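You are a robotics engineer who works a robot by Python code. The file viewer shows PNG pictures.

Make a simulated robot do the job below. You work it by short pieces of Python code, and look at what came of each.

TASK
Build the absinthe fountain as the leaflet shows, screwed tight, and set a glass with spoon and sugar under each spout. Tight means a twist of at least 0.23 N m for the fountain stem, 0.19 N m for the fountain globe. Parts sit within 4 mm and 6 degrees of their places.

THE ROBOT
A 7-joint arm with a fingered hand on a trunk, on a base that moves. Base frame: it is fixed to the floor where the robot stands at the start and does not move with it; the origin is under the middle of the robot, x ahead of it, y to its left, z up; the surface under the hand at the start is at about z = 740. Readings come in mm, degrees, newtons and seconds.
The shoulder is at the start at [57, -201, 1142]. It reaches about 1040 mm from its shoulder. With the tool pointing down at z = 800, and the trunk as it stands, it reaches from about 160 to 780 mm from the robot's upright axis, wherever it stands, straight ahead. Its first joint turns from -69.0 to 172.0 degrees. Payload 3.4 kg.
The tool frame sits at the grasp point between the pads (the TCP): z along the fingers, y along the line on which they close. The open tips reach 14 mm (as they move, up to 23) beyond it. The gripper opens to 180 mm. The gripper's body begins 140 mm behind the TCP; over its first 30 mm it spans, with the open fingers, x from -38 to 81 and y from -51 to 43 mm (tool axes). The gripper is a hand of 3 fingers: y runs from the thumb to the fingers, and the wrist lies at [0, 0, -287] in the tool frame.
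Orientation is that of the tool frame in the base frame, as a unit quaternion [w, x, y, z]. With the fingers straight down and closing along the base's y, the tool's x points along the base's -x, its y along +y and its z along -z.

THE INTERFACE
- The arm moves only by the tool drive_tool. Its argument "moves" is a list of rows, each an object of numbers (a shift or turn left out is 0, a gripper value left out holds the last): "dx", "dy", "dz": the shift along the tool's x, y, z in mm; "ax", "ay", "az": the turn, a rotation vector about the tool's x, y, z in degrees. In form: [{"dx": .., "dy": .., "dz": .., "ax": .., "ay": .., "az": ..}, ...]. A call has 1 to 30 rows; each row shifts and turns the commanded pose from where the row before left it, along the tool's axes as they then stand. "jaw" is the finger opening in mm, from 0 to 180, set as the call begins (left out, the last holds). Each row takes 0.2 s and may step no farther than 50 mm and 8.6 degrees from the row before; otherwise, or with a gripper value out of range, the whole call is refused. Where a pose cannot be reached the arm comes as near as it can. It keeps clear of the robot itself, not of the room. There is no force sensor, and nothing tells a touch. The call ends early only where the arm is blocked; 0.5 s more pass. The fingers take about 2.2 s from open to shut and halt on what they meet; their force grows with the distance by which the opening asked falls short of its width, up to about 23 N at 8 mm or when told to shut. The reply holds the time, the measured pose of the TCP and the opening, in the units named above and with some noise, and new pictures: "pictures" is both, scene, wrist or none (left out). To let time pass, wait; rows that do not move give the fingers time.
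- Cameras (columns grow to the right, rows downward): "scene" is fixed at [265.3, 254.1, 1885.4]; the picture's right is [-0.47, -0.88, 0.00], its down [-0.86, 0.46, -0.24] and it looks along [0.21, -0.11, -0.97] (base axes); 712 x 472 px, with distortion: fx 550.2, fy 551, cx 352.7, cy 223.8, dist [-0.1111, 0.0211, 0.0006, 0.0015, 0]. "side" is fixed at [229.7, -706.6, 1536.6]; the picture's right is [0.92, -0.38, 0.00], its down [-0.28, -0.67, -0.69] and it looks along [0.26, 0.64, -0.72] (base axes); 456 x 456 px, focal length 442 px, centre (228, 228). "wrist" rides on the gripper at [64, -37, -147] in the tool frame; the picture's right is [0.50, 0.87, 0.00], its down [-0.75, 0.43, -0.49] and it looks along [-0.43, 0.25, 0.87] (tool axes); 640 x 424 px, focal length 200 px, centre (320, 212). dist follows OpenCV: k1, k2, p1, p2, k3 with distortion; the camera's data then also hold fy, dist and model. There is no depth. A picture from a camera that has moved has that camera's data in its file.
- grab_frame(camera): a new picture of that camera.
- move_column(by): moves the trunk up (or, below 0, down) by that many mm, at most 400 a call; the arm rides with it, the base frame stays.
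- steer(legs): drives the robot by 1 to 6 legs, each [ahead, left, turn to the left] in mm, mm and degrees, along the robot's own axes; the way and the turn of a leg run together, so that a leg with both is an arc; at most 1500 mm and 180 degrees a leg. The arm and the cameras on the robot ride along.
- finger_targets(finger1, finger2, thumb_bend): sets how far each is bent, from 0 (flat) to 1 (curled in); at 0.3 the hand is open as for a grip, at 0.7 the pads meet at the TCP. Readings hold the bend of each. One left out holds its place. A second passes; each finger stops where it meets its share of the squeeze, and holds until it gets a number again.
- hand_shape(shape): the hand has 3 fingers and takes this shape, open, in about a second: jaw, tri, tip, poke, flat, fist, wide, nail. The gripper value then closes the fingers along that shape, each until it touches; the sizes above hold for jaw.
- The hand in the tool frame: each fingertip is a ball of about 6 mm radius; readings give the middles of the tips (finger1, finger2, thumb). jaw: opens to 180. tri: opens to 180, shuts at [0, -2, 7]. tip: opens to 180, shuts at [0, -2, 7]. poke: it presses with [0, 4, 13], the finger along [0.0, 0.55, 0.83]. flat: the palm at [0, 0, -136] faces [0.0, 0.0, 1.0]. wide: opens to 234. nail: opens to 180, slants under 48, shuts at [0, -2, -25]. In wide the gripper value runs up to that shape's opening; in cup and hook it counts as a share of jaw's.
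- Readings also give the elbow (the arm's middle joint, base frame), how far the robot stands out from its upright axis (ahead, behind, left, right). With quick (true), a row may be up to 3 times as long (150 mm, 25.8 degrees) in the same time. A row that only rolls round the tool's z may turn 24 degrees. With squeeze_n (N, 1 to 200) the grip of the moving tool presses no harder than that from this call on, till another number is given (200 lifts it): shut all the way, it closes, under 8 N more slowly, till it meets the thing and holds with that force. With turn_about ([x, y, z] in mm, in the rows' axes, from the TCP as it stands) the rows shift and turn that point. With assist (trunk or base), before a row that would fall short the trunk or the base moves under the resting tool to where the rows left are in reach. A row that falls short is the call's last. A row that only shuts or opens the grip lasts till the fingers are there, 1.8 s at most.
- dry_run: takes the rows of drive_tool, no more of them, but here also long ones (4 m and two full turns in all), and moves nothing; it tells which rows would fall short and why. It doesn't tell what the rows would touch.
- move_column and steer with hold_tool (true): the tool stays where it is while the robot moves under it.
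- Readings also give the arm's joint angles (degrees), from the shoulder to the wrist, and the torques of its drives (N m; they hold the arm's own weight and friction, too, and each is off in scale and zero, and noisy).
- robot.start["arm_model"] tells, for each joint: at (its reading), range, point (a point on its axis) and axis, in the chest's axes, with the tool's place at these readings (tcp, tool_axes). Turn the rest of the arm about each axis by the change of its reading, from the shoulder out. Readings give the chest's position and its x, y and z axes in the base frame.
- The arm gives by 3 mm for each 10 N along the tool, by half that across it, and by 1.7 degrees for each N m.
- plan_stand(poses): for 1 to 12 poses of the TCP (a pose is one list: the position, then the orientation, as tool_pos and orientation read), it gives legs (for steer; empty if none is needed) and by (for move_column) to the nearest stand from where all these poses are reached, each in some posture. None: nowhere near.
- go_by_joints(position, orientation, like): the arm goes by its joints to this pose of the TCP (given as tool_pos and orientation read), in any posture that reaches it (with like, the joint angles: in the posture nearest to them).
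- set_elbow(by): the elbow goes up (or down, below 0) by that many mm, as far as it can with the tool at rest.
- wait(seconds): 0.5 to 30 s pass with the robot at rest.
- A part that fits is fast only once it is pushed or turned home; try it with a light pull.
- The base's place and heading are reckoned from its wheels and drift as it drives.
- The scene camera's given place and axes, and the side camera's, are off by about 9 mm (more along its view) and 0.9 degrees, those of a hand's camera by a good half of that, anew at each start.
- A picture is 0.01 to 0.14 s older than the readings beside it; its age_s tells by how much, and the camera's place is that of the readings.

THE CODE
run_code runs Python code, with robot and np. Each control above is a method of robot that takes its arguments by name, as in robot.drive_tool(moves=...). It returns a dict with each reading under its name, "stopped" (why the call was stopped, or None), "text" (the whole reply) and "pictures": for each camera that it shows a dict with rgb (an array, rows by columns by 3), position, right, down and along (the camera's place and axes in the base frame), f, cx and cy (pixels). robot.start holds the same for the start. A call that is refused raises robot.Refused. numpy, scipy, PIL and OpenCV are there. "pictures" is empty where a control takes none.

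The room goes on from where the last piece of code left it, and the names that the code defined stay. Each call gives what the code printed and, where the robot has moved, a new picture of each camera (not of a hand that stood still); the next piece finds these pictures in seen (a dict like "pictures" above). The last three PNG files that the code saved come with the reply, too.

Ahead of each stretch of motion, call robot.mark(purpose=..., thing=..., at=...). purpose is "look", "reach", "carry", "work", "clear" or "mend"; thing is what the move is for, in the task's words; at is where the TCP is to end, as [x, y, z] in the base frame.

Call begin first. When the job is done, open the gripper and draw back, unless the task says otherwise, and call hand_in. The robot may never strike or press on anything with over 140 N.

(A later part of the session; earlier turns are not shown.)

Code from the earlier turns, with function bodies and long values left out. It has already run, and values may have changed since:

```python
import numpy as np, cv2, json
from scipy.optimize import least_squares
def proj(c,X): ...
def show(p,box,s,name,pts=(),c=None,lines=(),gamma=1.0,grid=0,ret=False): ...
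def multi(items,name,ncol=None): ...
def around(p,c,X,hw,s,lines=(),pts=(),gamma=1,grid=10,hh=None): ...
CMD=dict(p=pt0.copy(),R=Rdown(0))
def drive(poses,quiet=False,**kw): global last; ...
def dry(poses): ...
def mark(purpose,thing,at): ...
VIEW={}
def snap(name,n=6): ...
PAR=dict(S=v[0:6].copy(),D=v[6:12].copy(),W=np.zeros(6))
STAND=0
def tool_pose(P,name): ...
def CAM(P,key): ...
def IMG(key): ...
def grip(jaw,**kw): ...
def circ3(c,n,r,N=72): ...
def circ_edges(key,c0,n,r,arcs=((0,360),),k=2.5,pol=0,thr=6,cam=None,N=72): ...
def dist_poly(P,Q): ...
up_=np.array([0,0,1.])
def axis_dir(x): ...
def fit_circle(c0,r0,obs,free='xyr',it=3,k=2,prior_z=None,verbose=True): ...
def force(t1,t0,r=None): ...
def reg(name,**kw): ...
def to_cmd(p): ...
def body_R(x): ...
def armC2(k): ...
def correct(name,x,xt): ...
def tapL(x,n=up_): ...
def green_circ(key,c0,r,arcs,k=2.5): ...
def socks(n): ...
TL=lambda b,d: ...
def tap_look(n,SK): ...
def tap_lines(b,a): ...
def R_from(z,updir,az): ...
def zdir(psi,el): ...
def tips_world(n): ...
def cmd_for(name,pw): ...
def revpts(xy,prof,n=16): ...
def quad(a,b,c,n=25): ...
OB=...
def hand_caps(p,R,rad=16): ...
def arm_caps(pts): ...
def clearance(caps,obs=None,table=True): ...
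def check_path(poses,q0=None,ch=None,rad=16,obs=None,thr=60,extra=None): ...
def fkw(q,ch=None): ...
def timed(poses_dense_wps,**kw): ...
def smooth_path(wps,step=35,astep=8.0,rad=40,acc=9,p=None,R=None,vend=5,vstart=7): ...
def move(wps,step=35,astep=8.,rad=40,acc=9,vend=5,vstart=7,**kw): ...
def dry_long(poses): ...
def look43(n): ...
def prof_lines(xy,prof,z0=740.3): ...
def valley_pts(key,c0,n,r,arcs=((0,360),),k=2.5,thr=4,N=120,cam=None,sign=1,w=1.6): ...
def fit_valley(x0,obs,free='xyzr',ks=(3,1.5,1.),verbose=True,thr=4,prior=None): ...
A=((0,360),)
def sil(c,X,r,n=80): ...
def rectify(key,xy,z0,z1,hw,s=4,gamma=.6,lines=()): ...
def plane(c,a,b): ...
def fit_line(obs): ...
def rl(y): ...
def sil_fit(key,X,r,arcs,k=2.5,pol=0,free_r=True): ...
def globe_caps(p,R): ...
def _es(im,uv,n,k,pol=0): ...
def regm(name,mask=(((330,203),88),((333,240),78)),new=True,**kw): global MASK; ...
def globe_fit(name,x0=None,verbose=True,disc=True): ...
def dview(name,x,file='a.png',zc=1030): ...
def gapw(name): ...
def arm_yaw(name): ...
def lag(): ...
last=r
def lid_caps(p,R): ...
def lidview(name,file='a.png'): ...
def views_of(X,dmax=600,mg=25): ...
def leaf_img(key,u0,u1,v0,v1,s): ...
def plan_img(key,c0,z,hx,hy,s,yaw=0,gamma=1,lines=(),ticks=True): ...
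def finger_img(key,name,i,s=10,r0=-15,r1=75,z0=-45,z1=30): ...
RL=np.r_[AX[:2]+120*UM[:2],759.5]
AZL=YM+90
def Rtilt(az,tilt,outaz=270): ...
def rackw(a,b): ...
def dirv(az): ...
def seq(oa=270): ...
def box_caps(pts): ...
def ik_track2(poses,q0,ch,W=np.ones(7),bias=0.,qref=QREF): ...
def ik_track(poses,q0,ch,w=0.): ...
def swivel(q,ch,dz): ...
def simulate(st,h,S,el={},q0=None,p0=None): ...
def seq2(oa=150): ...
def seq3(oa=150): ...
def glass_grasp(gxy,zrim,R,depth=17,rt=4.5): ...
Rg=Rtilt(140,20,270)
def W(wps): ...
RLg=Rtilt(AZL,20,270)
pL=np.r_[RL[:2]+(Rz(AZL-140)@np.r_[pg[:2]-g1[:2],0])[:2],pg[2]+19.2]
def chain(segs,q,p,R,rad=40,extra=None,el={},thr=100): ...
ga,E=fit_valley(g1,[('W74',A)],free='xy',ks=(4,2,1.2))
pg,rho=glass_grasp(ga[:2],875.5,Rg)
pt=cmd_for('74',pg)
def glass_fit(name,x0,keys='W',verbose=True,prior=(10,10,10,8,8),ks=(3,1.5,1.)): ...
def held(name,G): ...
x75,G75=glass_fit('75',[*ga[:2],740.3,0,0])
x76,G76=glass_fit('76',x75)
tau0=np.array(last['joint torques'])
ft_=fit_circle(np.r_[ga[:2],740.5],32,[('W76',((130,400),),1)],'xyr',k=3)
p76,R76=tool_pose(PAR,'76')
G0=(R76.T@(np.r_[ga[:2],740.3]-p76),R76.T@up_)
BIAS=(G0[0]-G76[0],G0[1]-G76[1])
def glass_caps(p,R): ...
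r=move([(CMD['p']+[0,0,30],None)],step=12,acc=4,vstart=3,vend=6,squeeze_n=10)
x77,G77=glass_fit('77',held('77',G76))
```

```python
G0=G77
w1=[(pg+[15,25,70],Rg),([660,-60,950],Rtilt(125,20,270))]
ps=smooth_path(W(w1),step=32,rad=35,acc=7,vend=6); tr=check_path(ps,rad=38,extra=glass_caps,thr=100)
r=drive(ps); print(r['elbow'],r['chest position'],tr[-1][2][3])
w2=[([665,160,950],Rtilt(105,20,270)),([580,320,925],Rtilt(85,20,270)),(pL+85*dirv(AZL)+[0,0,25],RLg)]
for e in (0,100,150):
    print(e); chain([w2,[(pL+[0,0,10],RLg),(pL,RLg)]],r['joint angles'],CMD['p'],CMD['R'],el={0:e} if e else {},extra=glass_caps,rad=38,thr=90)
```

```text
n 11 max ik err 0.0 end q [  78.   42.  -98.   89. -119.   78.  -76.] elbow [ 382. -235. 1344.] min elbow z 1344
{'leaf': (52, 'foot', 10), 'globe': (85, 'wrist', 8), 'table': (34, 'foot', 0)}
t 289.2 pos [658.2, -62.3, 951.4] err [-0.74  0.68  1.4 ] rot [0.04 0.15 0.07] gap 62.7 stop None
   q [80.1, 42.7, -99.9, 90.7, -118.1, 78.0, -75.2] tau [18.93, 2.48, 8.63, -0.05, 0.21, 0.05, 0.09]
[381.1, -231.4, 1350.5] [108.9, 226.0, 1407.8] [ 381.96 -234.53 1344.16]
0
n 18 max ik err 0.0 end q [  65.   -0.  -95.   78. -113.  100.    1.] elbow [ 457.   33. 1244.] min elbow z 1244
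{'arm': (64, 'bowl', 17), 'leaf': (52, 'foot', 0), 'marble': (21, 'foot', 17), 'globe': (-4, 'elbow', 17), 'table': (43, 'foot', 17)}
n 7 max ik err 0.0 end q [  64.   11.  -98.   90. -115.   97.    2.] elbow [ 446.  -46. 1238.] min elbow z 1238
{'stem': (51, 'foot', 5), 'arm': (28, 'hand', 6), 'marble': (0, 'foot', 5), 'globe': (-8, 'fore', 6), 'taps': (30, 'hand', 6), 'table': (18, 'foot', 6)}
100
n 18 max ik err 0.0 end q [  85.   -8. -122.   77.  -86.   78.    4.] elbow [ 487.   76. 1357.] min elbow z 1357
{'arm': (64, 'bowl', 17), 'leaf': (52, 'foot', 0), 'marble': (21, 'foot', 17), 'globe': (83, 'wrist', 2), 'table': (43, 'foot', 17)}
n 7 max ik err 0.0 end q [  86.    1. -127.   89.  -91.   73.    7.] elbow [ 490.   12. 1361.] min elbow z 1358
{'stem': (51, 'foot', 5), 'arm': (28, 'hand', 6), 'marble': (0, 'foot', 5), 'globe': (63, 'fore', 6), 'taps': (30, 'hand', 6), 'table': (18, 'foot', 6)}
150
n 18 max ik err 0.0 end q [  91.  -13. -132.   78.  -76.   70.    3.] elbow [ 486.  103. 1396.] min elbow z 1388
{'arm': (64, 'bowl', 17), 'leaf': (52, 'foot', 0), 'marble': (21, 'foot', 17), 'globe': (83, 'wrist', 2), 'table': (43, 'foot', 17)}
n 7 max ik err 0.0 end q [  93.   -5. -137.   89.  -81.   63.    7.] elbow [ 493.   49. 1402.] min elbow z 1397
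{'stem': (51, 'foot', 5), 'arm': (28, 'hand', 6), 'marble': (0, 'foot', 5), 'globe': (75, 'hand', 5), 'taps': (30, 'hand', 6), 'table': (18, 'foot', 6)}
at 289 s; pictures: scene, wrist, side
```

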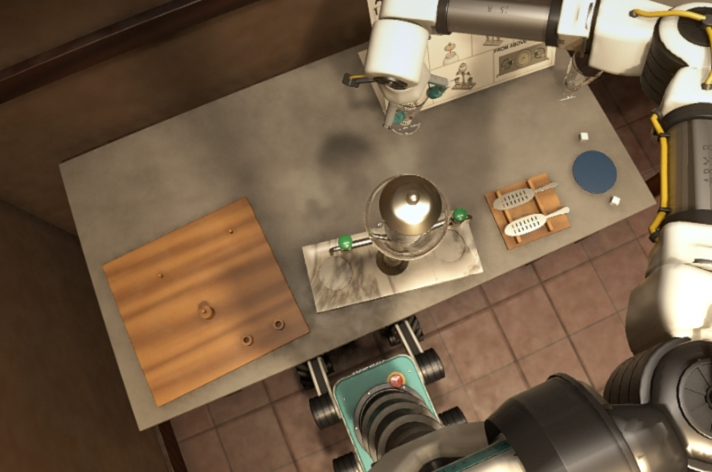

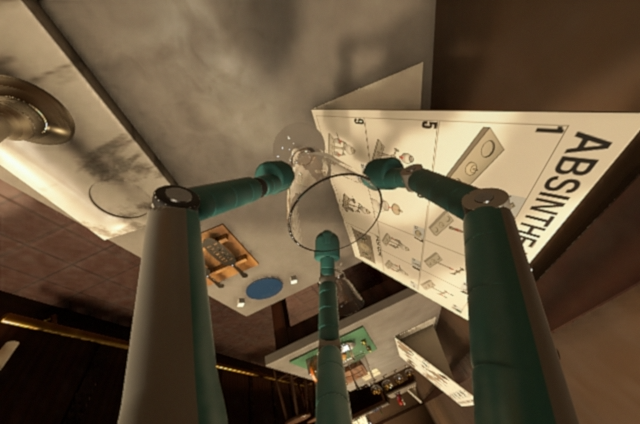

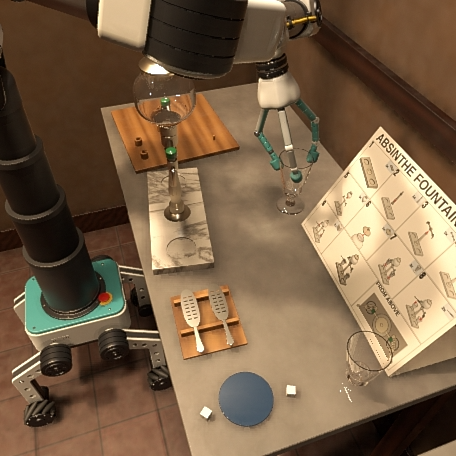

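```python
r=robot.set_elbow(by=150); last=r; print(r['stopped'],r['elbow'],r['joint angles'],r['chest position'],r['tool_pos'])
w2=[([665,160,950],Rtilt(105,20,270)),([585,305,930],Rtilt(85,20,270)),(pL+80*dirv(AZL)+[0,0,28],RLg)]
chain([w2,[(pL+[0,0,10],RLg),(pL,RLg)]],r['joint angles'],CMD['p'],CMD['R'],extra=glass_caps,rad=38,thr=120)
ps=smooth_path(W(w2),step=32,rad=40,acc=7,vend=4); dry(ps)
```

```text
None [436.3, -149.0, 1491.9] [108.1, 25.9, -146.6, 89.6, -93.0, 49.3, -66.4] [109.0, 226.6, 1406.3] [658.4, -62.3, 951.6]
n 18 max ik err 0.0 end q [  94.  -13. -134.   79.  -74.   67.    3.] elbow [ 486.  105. 1408.] min elbow z 1401
{'arm': (58, 'bowl', 17), 'leaf': (52, 'foot', 0), 'marble': (24, 'foot', 17), 'globe': (83, 'wrist', 2), 'taps': (88, 'bowl', 17), 'table': (46, 'foot', 17)}
n 6 max ik err 0.0 end q [  94.   -6. -139.   89.  -79.   61.    6.] elbow [ 492.   58. 1411.] min elbow z 1409
{'stem': (51, 'foot', 5), 'arm': (28, 'hand', 5), 'marble': (0, 'foot', 5), 'globe': (75, 'hand', 4), 'taps': (30, 'hand', 5), 'table': (18, 'foot', 5)}
every row is in reach
fingertips at the last pose, as now bent (base frame): [[501.0, 252.0, 906.0], [438.0, 268.0, 907.0], [481.0, 311.0, 887.0]]
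at 291 s; pictures: scene, wrist, side
```

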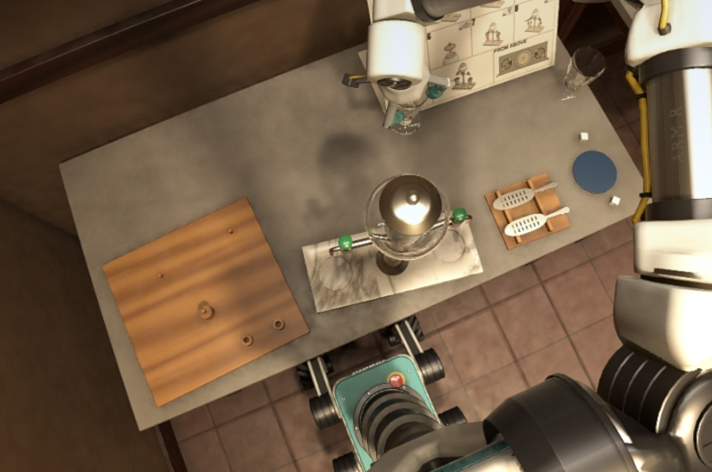

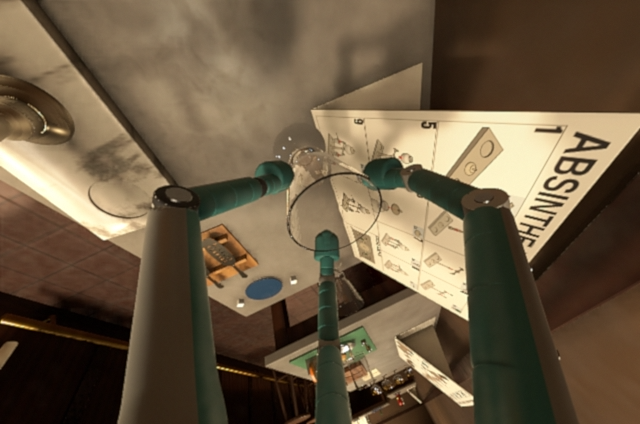

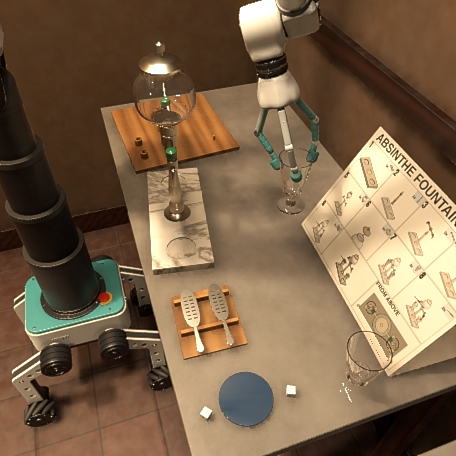

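```python
r=drive(ps); print(r['elbow'],r['chest position'])
GM=(((335,210),52),((305,160),34))
regm('78',mask=GM); x78,G78=glass_fit('78',held('78',G77))
rc,E=fit_valley(np.r_[RL[:2],762,34],[('W78',A)],free='xy',ks=(3,1.5))
c=CAM(PAR,'W78'); Rb=body_R(x78)
show(IMG('W78'),(160,80,460,320),4,'a.png',c=c,lines=[circ3(np.r_[RL[:2],762],up_,34.5),circ3(x78[:3],Rb[:,2],33)],gamma=.8,grid=20)
```

```text
t 295.6 pos [474.1, 281.4, 907.4] err [-0.68  1.28  1.84] rot [ 0.18  0.11 -0.1 ] gap 62.7 stop None
   q [84.1, -5.7, -119.1, 79.8, -89.0, 80.7, 5.4] tau [18.31, -0.43, 7.27, -1.36, 1.09, 0.39, 0.05]
[487.8, 64.0, 1348.6] [108.6, 231.1, 1404.6]
78 edges ['mar0', 'mar2', 'mar3', 'brd0', 'brd1', 'tab0', 'tab1'] stand [1.15 2.04 0.06] dv [ 1.32 -0.35 -0.02  0.01  0.02 -0.07]
 tool [476.21 283.14 906.89] cmd(world) [475.88 282.58 905.56] tilt [ -4.82 -18.85] yaw 166.3
glass [471.62 275.98 788.92   1.64   2.34] sd [0.55 0.41 0.15 0.2  0.15] [('W78', 88, 0.33)] rim [475.49 281.49 923.9 ] 
  in tool foot [ -2.29 -32.49 113.71] axis [ 0.01  0.3  -0.96]
[455.91 203.68 762.    34.  ] sd [0.12 0.15] [('W78', 69, 0.2, 0.38)]
at 296 s; pictures: scene, wrist, side, a.png
```

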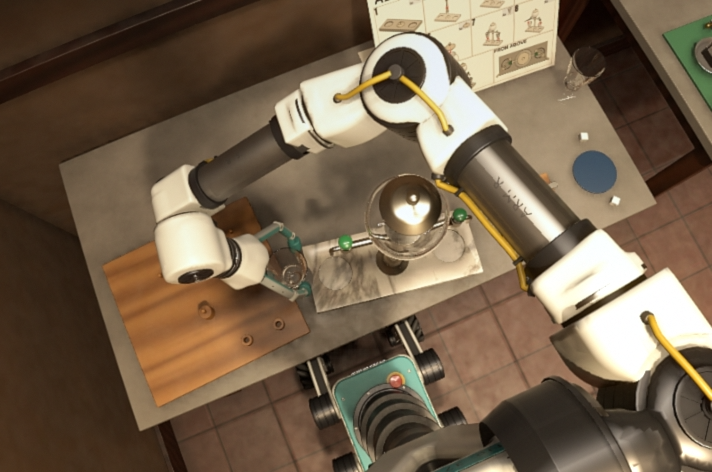

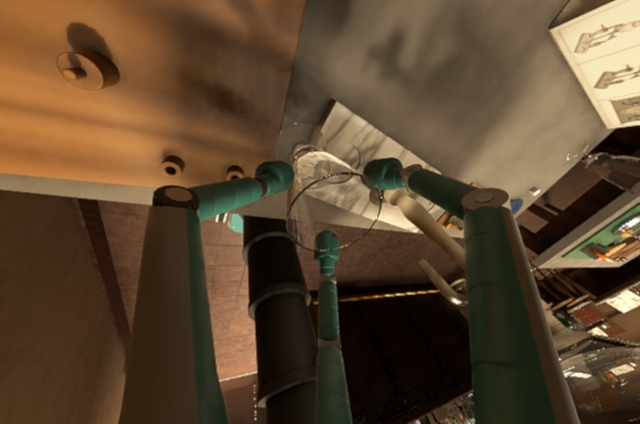

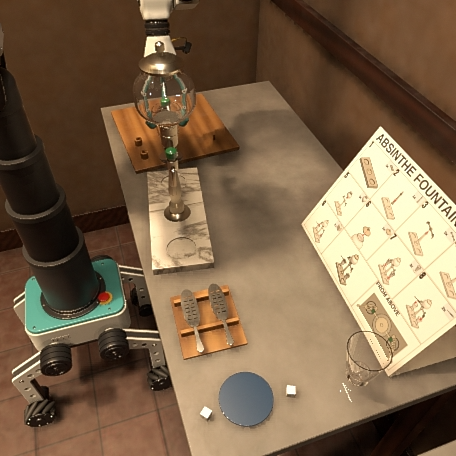

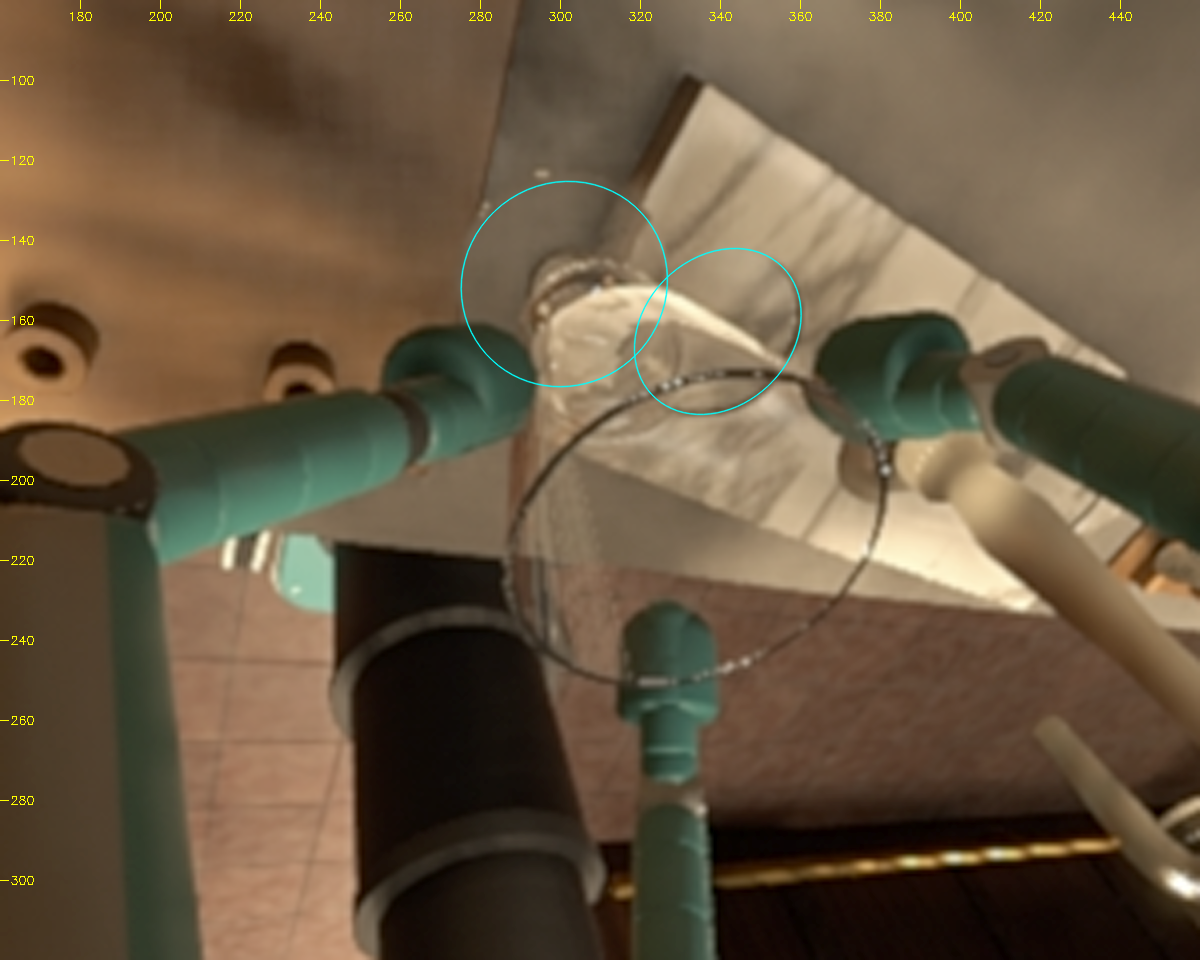

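```python
ims=[]
for n,x_ in(('76',x76),('77',x77),('78',x78)):
    Rb=body_R(x_); ims.append(show(IMG('W'+n),(265,110,390,260),4,None,gamma=.7,grid=10,ret=True))
multi(ims,'a.png')
ims=[]
for n,x_ in(('76',x76),('77',x77),('78',x78)):
    Rb=body_R(x_); ls=[circ3(x_[:3]+Rb[:,2]*z,Rb[:,2],r_) for r_,z in((33,0),(36,135.15))]+[sil(CAM(PAR,'W'+n),x_[:3]+Rb[:,2]*42,21)]
    ims.append(show(IMG('W'+n),(265,110,390,260),4,None,gamma=.7,grid=10,ret=True,lines=ls,c=CAM(PAR,'W'+n)))
multi(ims,'b.png')
print(last['fingertips'])
```

```text
[[32.7, 18.2, 6.7], [-31.8, 19.7, 7.2], [-0.8, -36.6, 7.0]]
at 296 s; pictures: a.png, b.png
```

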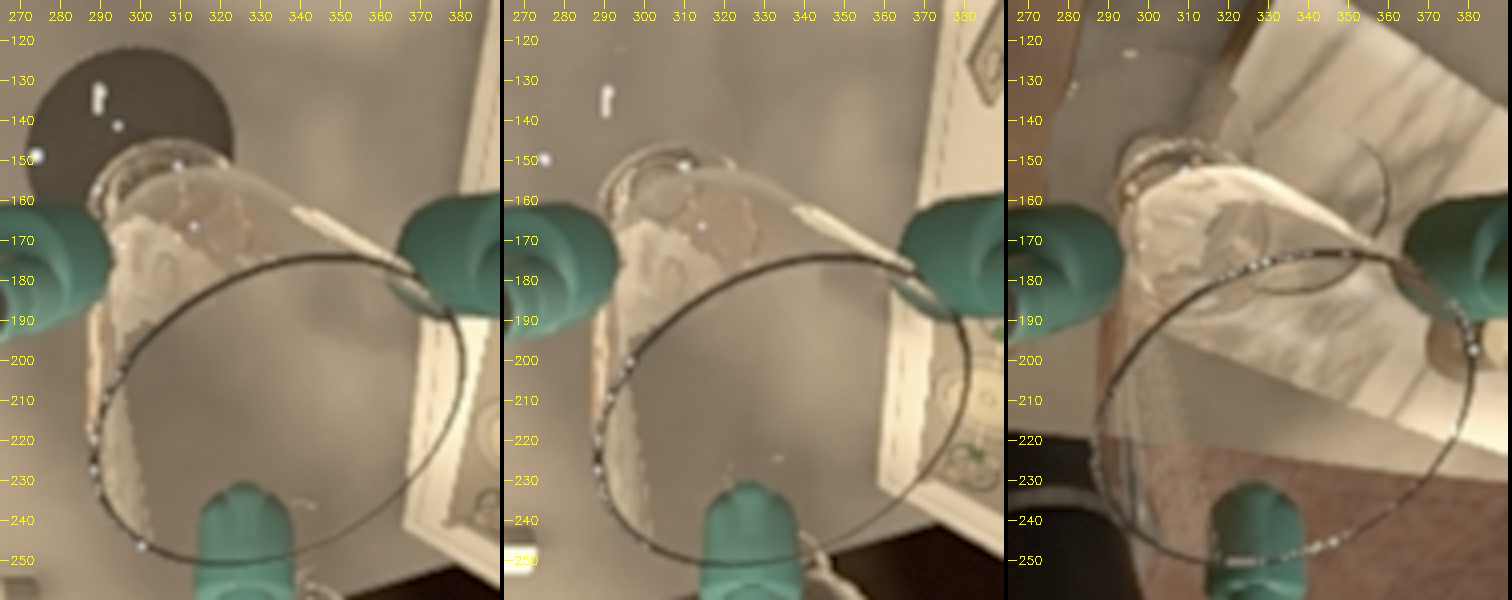

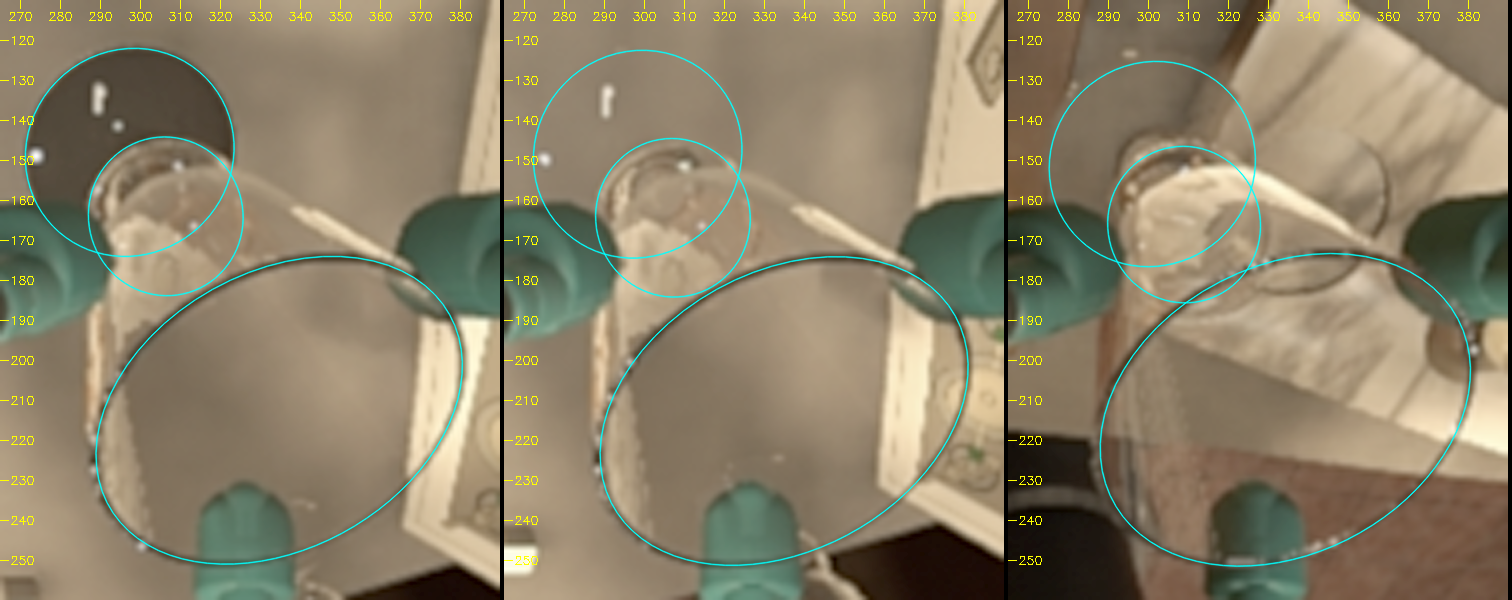

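```python
G0=G78
pn,Rn=correct('78',x78,[RL[0]+.4,RL[1]+.8,769,0,0,0])
ps=smooth_path([(pn+25*dirv(AZL)+[0,0,4],Rn),(pn,Rn)],step=20,acc=5,rad=15,vstart=6,vend=3)
tr=check_path(ps,rad=38,extra=glass_caps,thr=100)
r=drive(ps); print(r['elbow'],r['chest position'])
VIEW['79']=snap('79',n=14); VIEW['79']['stand']=STAND
regm('79',mask=GM,new=False); x79,G79=glass_fit('79',held('79',G78))
def gl_show(n,x_,rec,file='a.png'):
    Rb=body_R(x_); c=CAM(PAR,'W'+n); ls=[circ3(x_[:3]+Rb[:,2]*z,Rb[:,2],r_) for r_,z in((33,0),(36,135.15))]+[circ3(np.r_[rec[:2],762],up_,34.5)]
    u=proj(c,x_[:3])[0]; b=(u[0]-45,u[1]-45,u[0]+50,u[1]+50); im=IMG('W'+n)['f32']; cr=im[int(b[1]):int(b[3]),int(b[0]):int(b[2])]; lo,hi=np.percentile(cr,[2,98])
    im=np.clip((im-lo)/(hi-lo)*255,0,255).astype(np.uint8)
    multi([show(im,b,8,None,grid=10,ret=True),show(im,b,8,None,grid=10,ret=True,lines=ls,c=c)],file)
gl_show('79',x79,RL)
c=CAM(PAR,'S79'); Rb=body_R(x79); ls=[circ3(x79[:3]+Rb[:,2]*z,Rb[:,2],r_) for r_,z in((33,0),(36,135.15))]
multi([around(IMG('S79'),c,np.r_[RL[:2],820],40,9,gamma=.9),around(IMG('S79'),c,np.r_[RL[:2],820],40,9,gamma=.9,lines=ls)],'b.png')
```

```text
n 8 max ik err 0.0 end q [  86.    5. -124.   93.  -95.   74.    9.] elbow [ 488.   -8. 1358.] min elbow z 1350
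{'stem': (54, 'foot', 7), 'arm': (26, 'hand', 7), 'marble': (4, 'foot', 6), 'globe': (58, 'fore', 7), 'taps': (28, 'hand', 7), 'table': (25, 'foot', 7)}
t 297.7 pos [454.3, 203.2, 887.6] err [-1.71 -0.15  1.68] rot [0.24 0.2  0.02] gap 62.7 stop None
   q [85.3, 5.1, -122.6, 93.6, -95.6, 74.7, 10.1] tau [17.93, 0.07, 7.38, 0.46, 1.06, 0.43, 0.11]
[487.7, -11.4, 1353.6] [108.8, 229.5, 1404.6]
79 edges ['mar0', 'mar2', 'mar3', 'brd0', 'brd1', 'rack0', 'rack3', 'tab0', 'tab1'] stand [1.62 2.36 0.03] dv [ 1.11  0.43  0.22  0.05  0.04 -0.06]
 tool [456.72 206.18 887.05] cmd(world) [457.64 205.88 885.92] tilt [ -3.31 -16.62] yaw 166.3
glass [456.62 204.47 769.38  -0.22  -0.15] sd [0.44 0.41 0.16 0.16 0.15] [('W79', 94, 0.33)] rim [456.1  204.12 904.53] 
  in tool foot [ -1.24 -33.15 112.91] axis [ 0.01  0.3  -0.95]
at 298 s; pictures: scene, wrist, side, a.png, b.png
```

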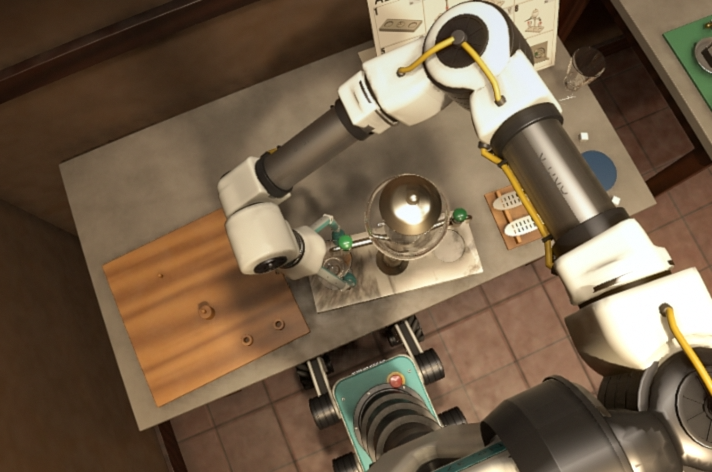

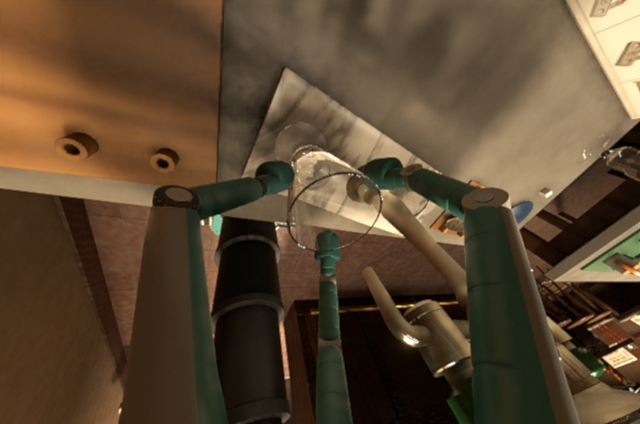

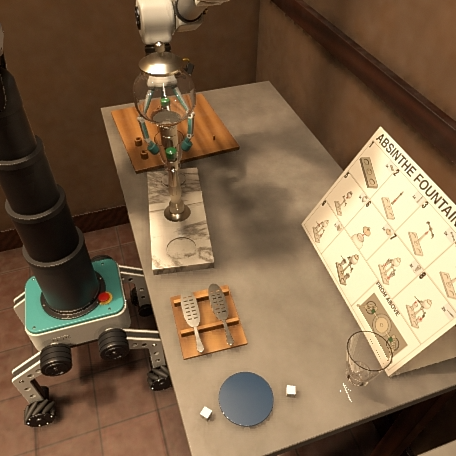

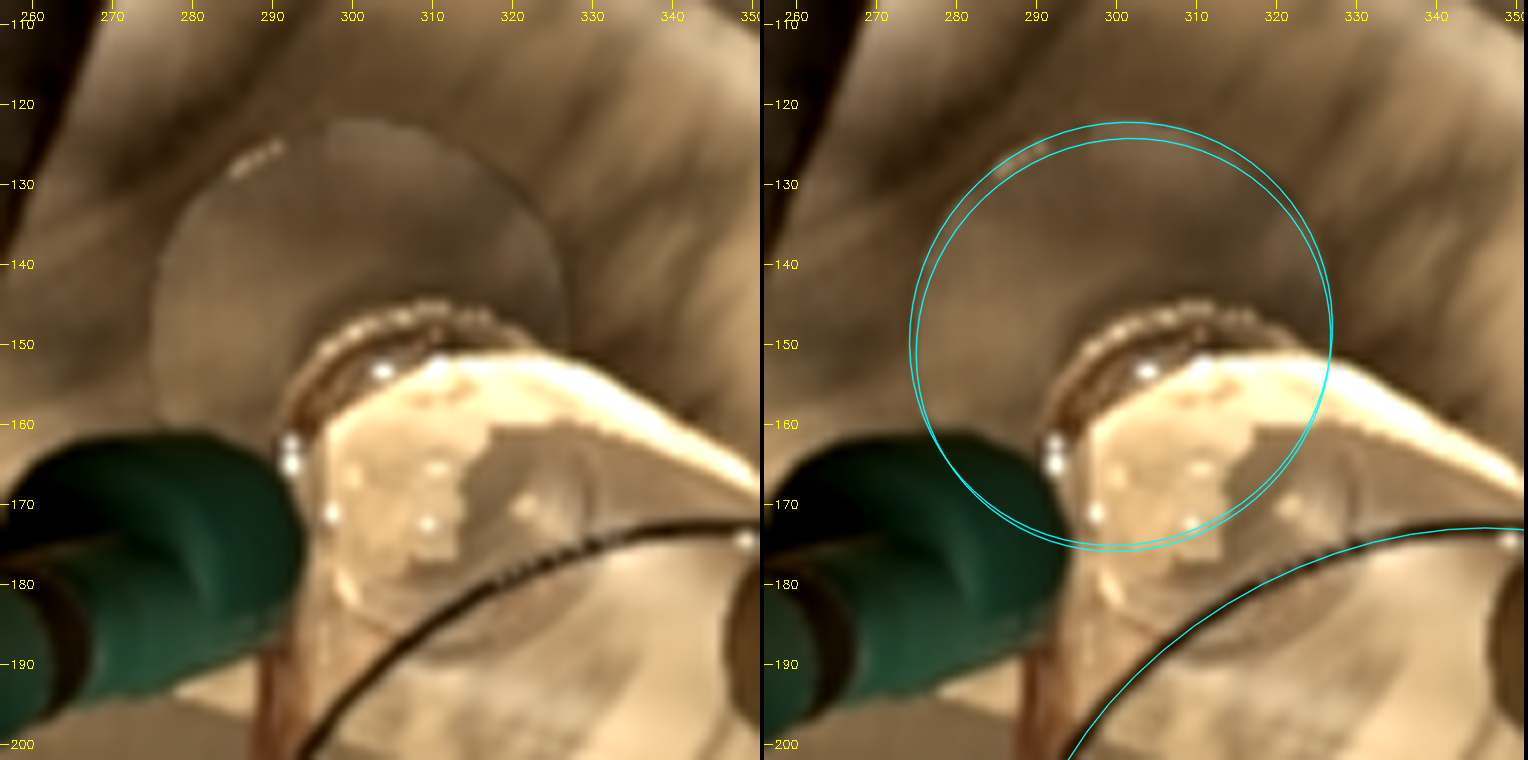

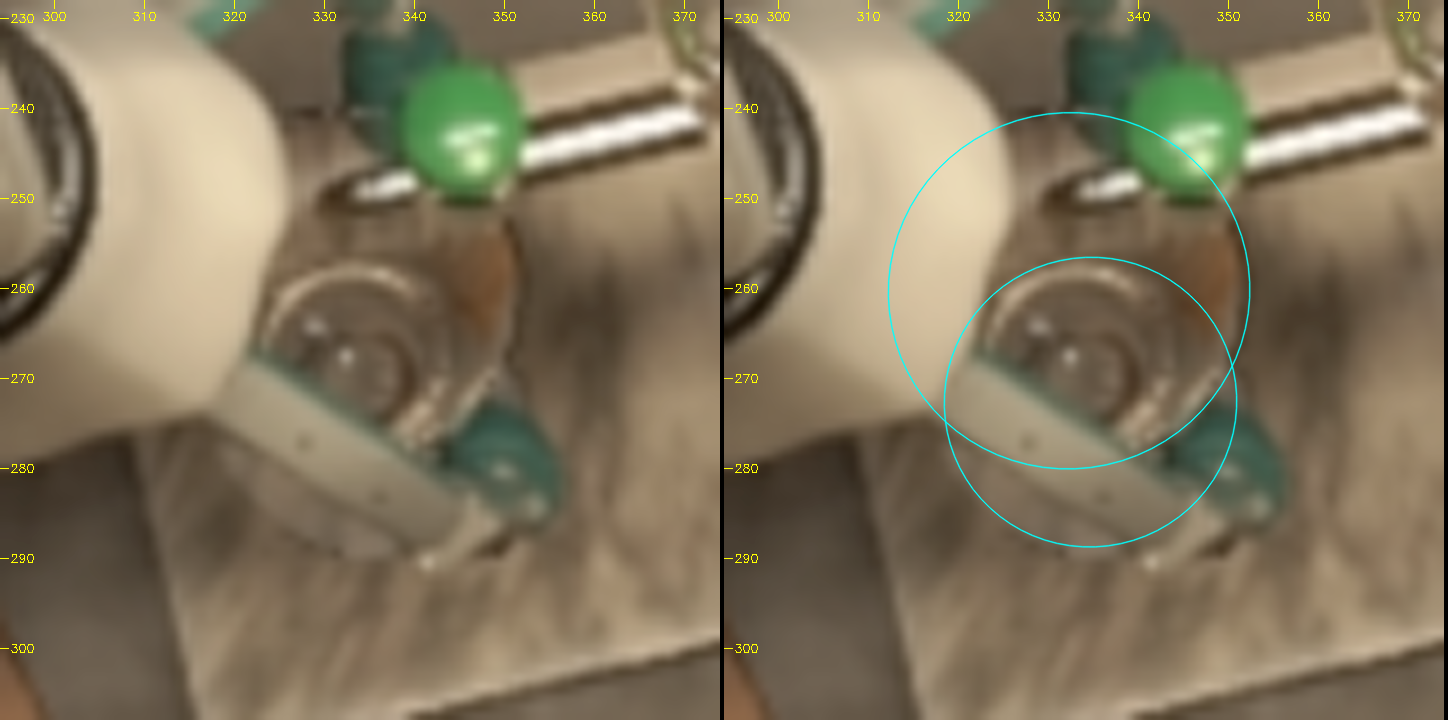

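```python
def foot_fit(name,x_,arcs,pol=-1,k=3,thr=2.0,dz=1.5):
    key='W'+name; c=CAM(PAR,key); y=x_[:2].copy(); z=x_[2]+dz
    for kk in (k,1.5):
        e=circ_edges(key,np.r_[y,z],up_,33.1,arcs,k=kk,pol=pol,thr=thr,N=120)
        s=least_squares(lambda u:dist_poly(e,proj(c,circ3(np.r_[u,z],up_,33.1,144)))/.3,y,loss='soft_l1'); y=s.x
    print('foot',y,len(e),np.std(s.fun)*.3); return y,e
y,e=foot_fit('79',x79,((165,345),))
im=IMG('W79')['f32']; b=(262,108,340,175); cr=im[108:160,262:340]; lo,hi=np.percentile(cr,[2,85]); im=np.clip((im-lo)/(hi-lo)*255,0,255).astype(np.uint8)
multi([show(im,b,10,None,grid=10,ret=True),show(im,b,10,None,grid=10,ret=True,pts=e,lines=[circ3(np.r_[y,771],up_,33.1)],c=CAM(PAR,'W79'))],'a.png')
```

```text
foot [458.64 205.82] 59 0.5201159140618798
at 298 s; pictures: a.png
```

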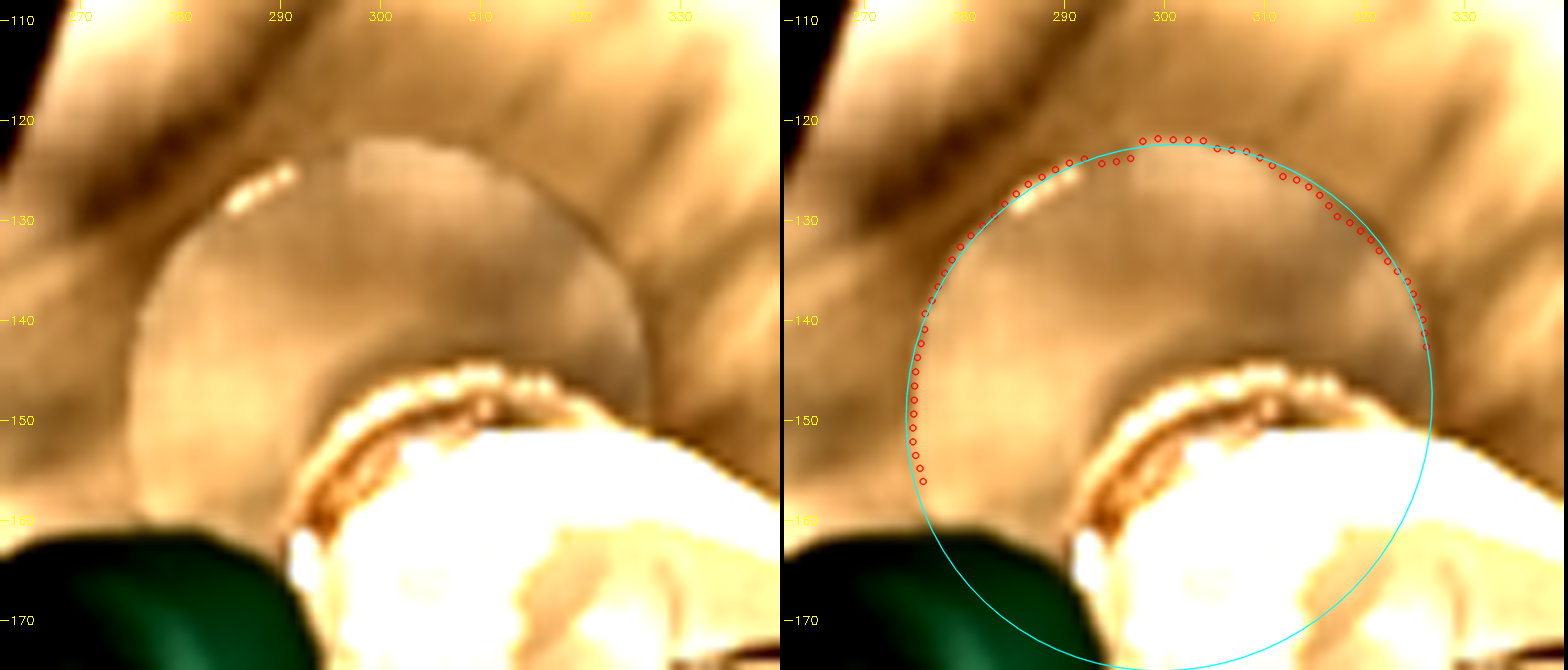

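```python
xm=np.array([458.4,205.6,769.4,-1.0,-.63,0])
pn,Rn=correct('79',xm,[455.9,203.4,765.5,0,0,0])
tau0=np.array(last['joint torques'])
r=move([(pn,Rn),(pn+[0,0,-5.3],Rn)],step=2.5,acc=1.5,rad=1,vstart=2,vend=1.2,astep=.8)
VIEW['80']=snap('80',n=14); VIEW['80']['stand']=STAND
regm('80',mask=GM,new=False); x80,G80=glass_fit('80',held('80',G79)); y,e=foot_fit('80',x80,((165,345),))
print(force(last['joint torques'],tau0),last['fingertips'])
gl_show('80',np.r_[y,x80[2:]],RL)
```

```text
t 299.7 pos [454.4, 201.9, 877.1] err [-1.16 -0.55  0.38] rot [ 0.14  0.1  -0.01] gap 62.7 stop None
   q [84.1, 4.7, -123.0, 91.5, -95.1, 74.9, 8.5] tau [17.59, 0.15, 6.82, -0.07, 0.76, 0.33, 0.01]
80 edges ['mar0', 'mar2', 'mar3', 'brd0', 'brd1', 'rack0', 'rack3', 'tab0', 'tab1'] stand [1.76 2.49 0.02] dv [ 0.52  0.56  0.95 -0.04  0.03  0.02]
 tool [457.05 204.97 878.07] cmd(world) [457.33 205.07 876.72] tilt [ -4.28 -17.24] yaw 166.3
glass [455.47 202.01 760.53   0.48   0.49] sd [0.43 0.4  0.15 0.15 0.15] [('W80', 87, 0.29)] rim [456.61 203.17 895.67] 
  in tool foot [ -0.66 -33.35 112.75] axis [ 0.    0.3  -0.95]
foot [457.35 203.94] 59 0.4988394936578393
[-0.62  0.29  1.88] [[33.3, 19.6, 7.3], [-31.8, 19.7, 7.2], [-0.5, -35.7, 7.6]]
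at 300 s; pictures: scene, wrist, side, a.png
```

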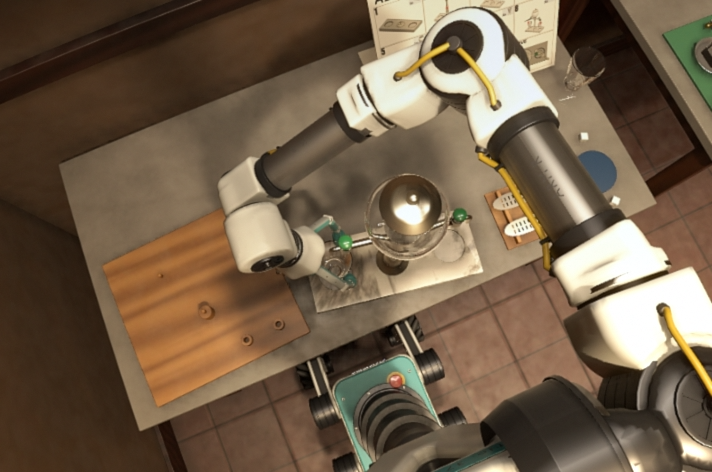

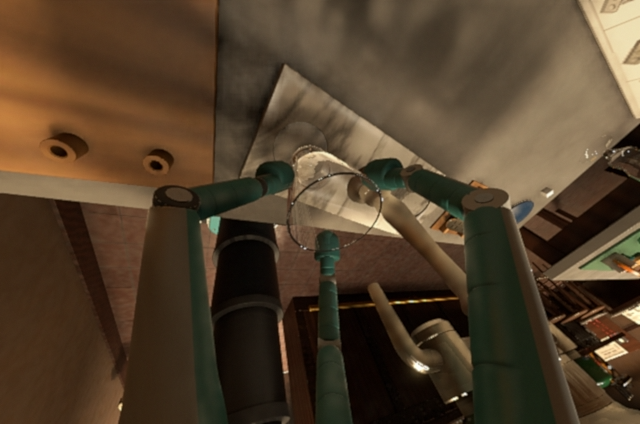

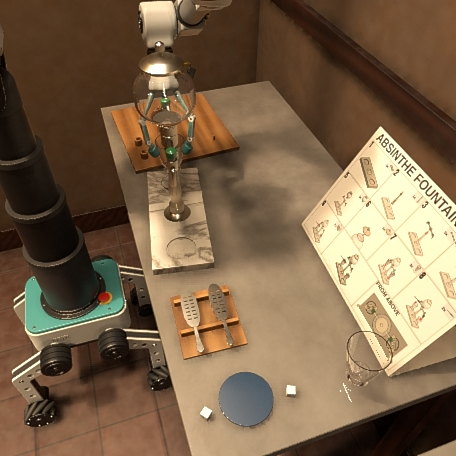

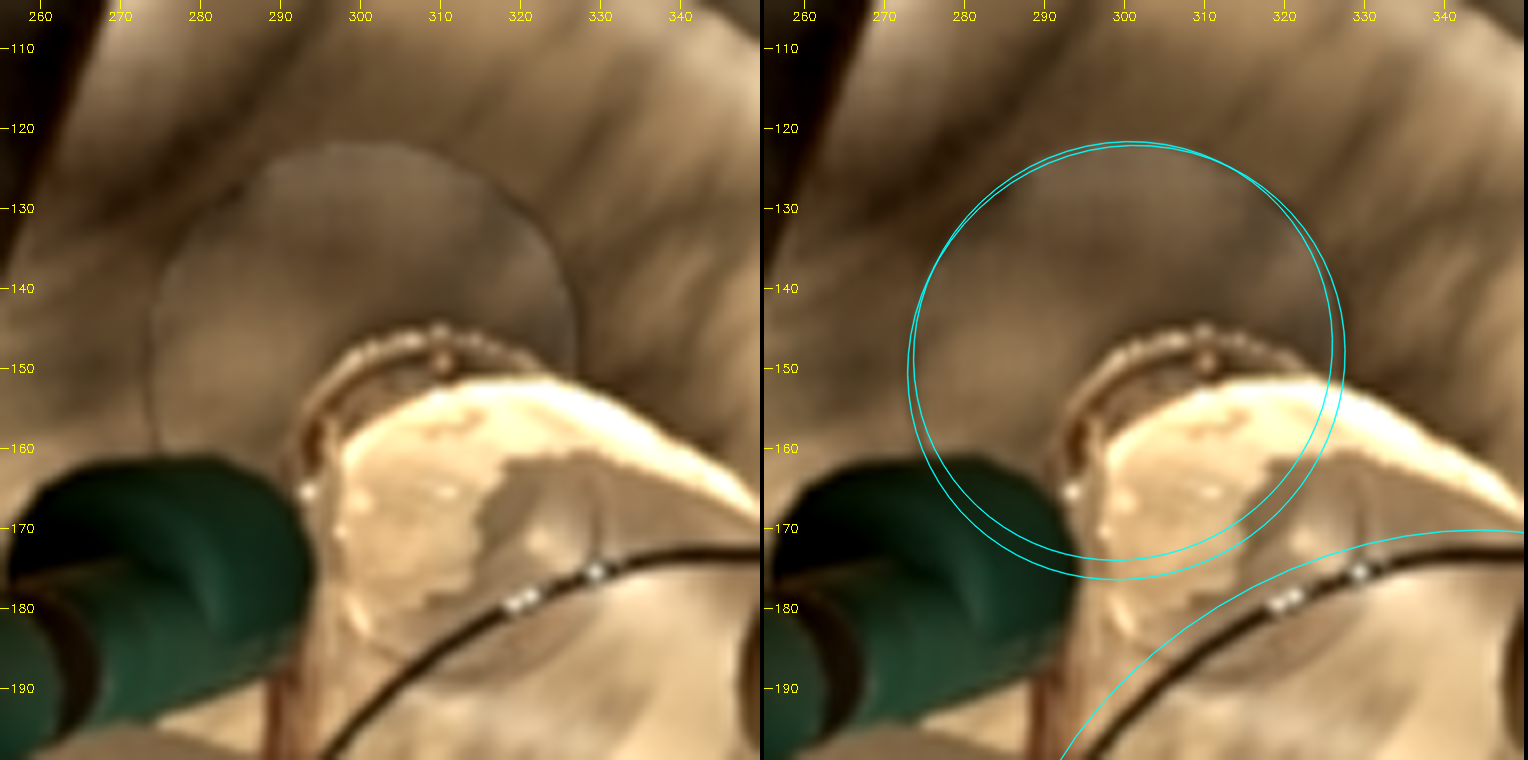

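```python
r=move([(CMD['p']+[-.3,0,-3],None)],step=1.5,acc=1,vstart=1.5,vend=1)
VIEW['81']=snap('81',n=10); VIEW['81']['stand']=STAND
regm('81',mask=GM,new=False); x81,G81=glass_fit('81',held('81',G80))
print(force(last['joint torques'],tau0),last['fingertips'])
gl_show('81',x81,RL)
```

```text
t 300.6 pos [454.6, 202.0, 874.9] err [-0.66 -0.45  1.18] rot [ 0.14  0.1  -0.01] gap 62.7 stop None
   q [83.8, 4.6, -123.2, 91.2, -95.3, 74.7, 8.4] tau [17.58, 0.16, 6.55, -0.12, 0.82, 0.36, 0.02]
81 edges ['mar0', 'mar2', 'mar3', 'brd0', 'brd1', 'rack3', 'tab0', 'tab1'] stand [1.9  2.63 0.01] dv [0.65 0.71 0.33 0.03 0.03 0.  ]
 tool [456.99 204.48 875.3 ] cmd(world) [457.17 205.17 873.72] tilt [ -4.25 -17.23] yaw 166.3
glass [454.63 200.96 757.5    0.63   0.65] sd [0.46 0.43 0.15 0.17 0.16] [('W81', 90, 0.29)] rim [456.12 202.5  892.64] 
  in tool foot [ -1.35 -32.7  113.23] axis [ 0.01  0.3  -0.95]
[-0.4   0.43  1.98] [[32.0, 18.7, 7.7], [-31.8, 19.7, 7.2], [-0.5, -35.7, 7.6]]
at 301 s; pictures: scene, wrist, side, a.png
```

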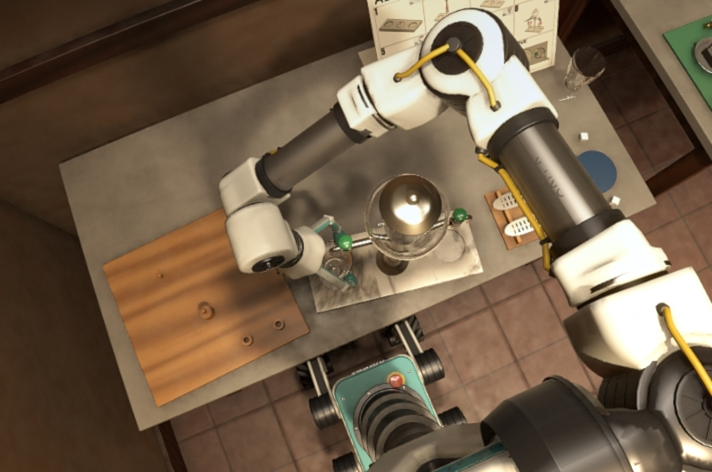

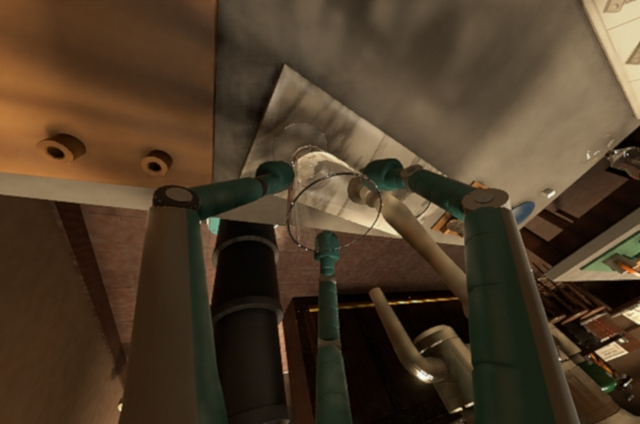

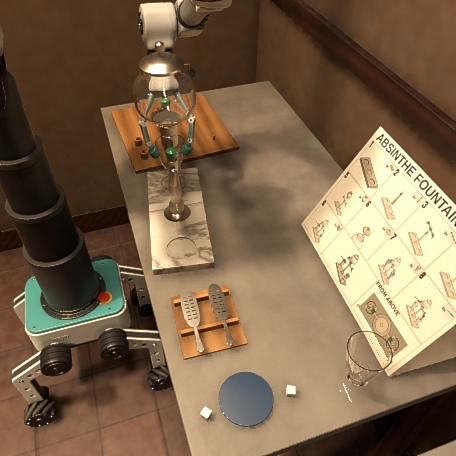

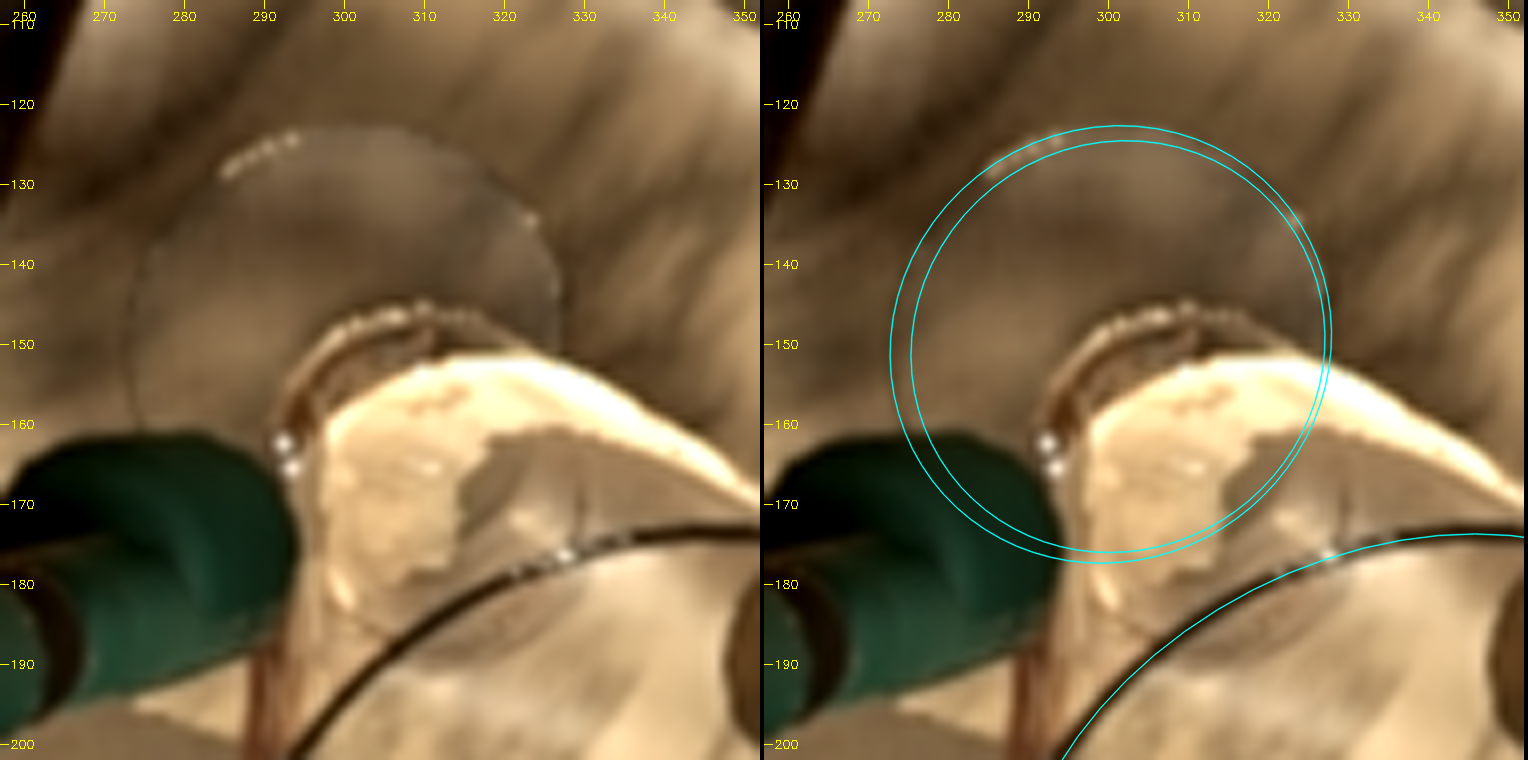

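```python
print(PAR['mar'])
t1=np.array(last['joint torques'])
r=move([(CMD['p']+[0,0,-2],None)],step=1.2,acc=1,vstart=1.2,vend=1)
regm('82',mask=GM); x82,G82=glass_fit('82',held('82',G81))
print(force(last['joint torques'],tau0),force(last['joint torques'],t1),last['fingertips'])
```

```text
[427.64  86.49 -13.56 139.11 349.27 761.93]
t 301.1 pos [455.0, 202.1, 874.6] err [-0.26 -0.35  2.88] rot [ 0.14  0.1  -0.01] gap 62.7 stop None
   q [83.8, 4.6, -123.2, 91.1, -95.3, 74.7, 8.4] tau [17.68, -0.7, 6.46, -0.86, 0.79, 0.22, 0.0]
82 edges ['mar0', 'mar2', 'mar3', 'brd0', 'brd1', 'rack0', 'rack3', 'tab0', 'tab1'] stand [1.99 2.72 0.01] dv [0.42 0.46 0.21 0.04 0.02 0.  ]
 tool [457.24 204.39 874.89] cmd(world) [457.25 205.23 871.72] tilt [ -4.24 -17.25] yaw 166.3
glass [455.39 201.34 757.67   0.56   0.52] sd [0.4  0.39 0.14 0.14 0.15] [('W82', 93, 0.28)] rim [456.72 202.58 892.81] 
  in tool foot [ -1.01 -33.1  112.5 ] axis [ 0.01  0.3  -0.95]
[-0.8  -0.06  2.02] [-0.4  -0.49  0.05] [[32.6, 18.5, 6.5], [-31.8, 19.7, 7.2], [-0.5, -35.3, 5.9]]
at 301 s; pictures: scene, wrist, side
```

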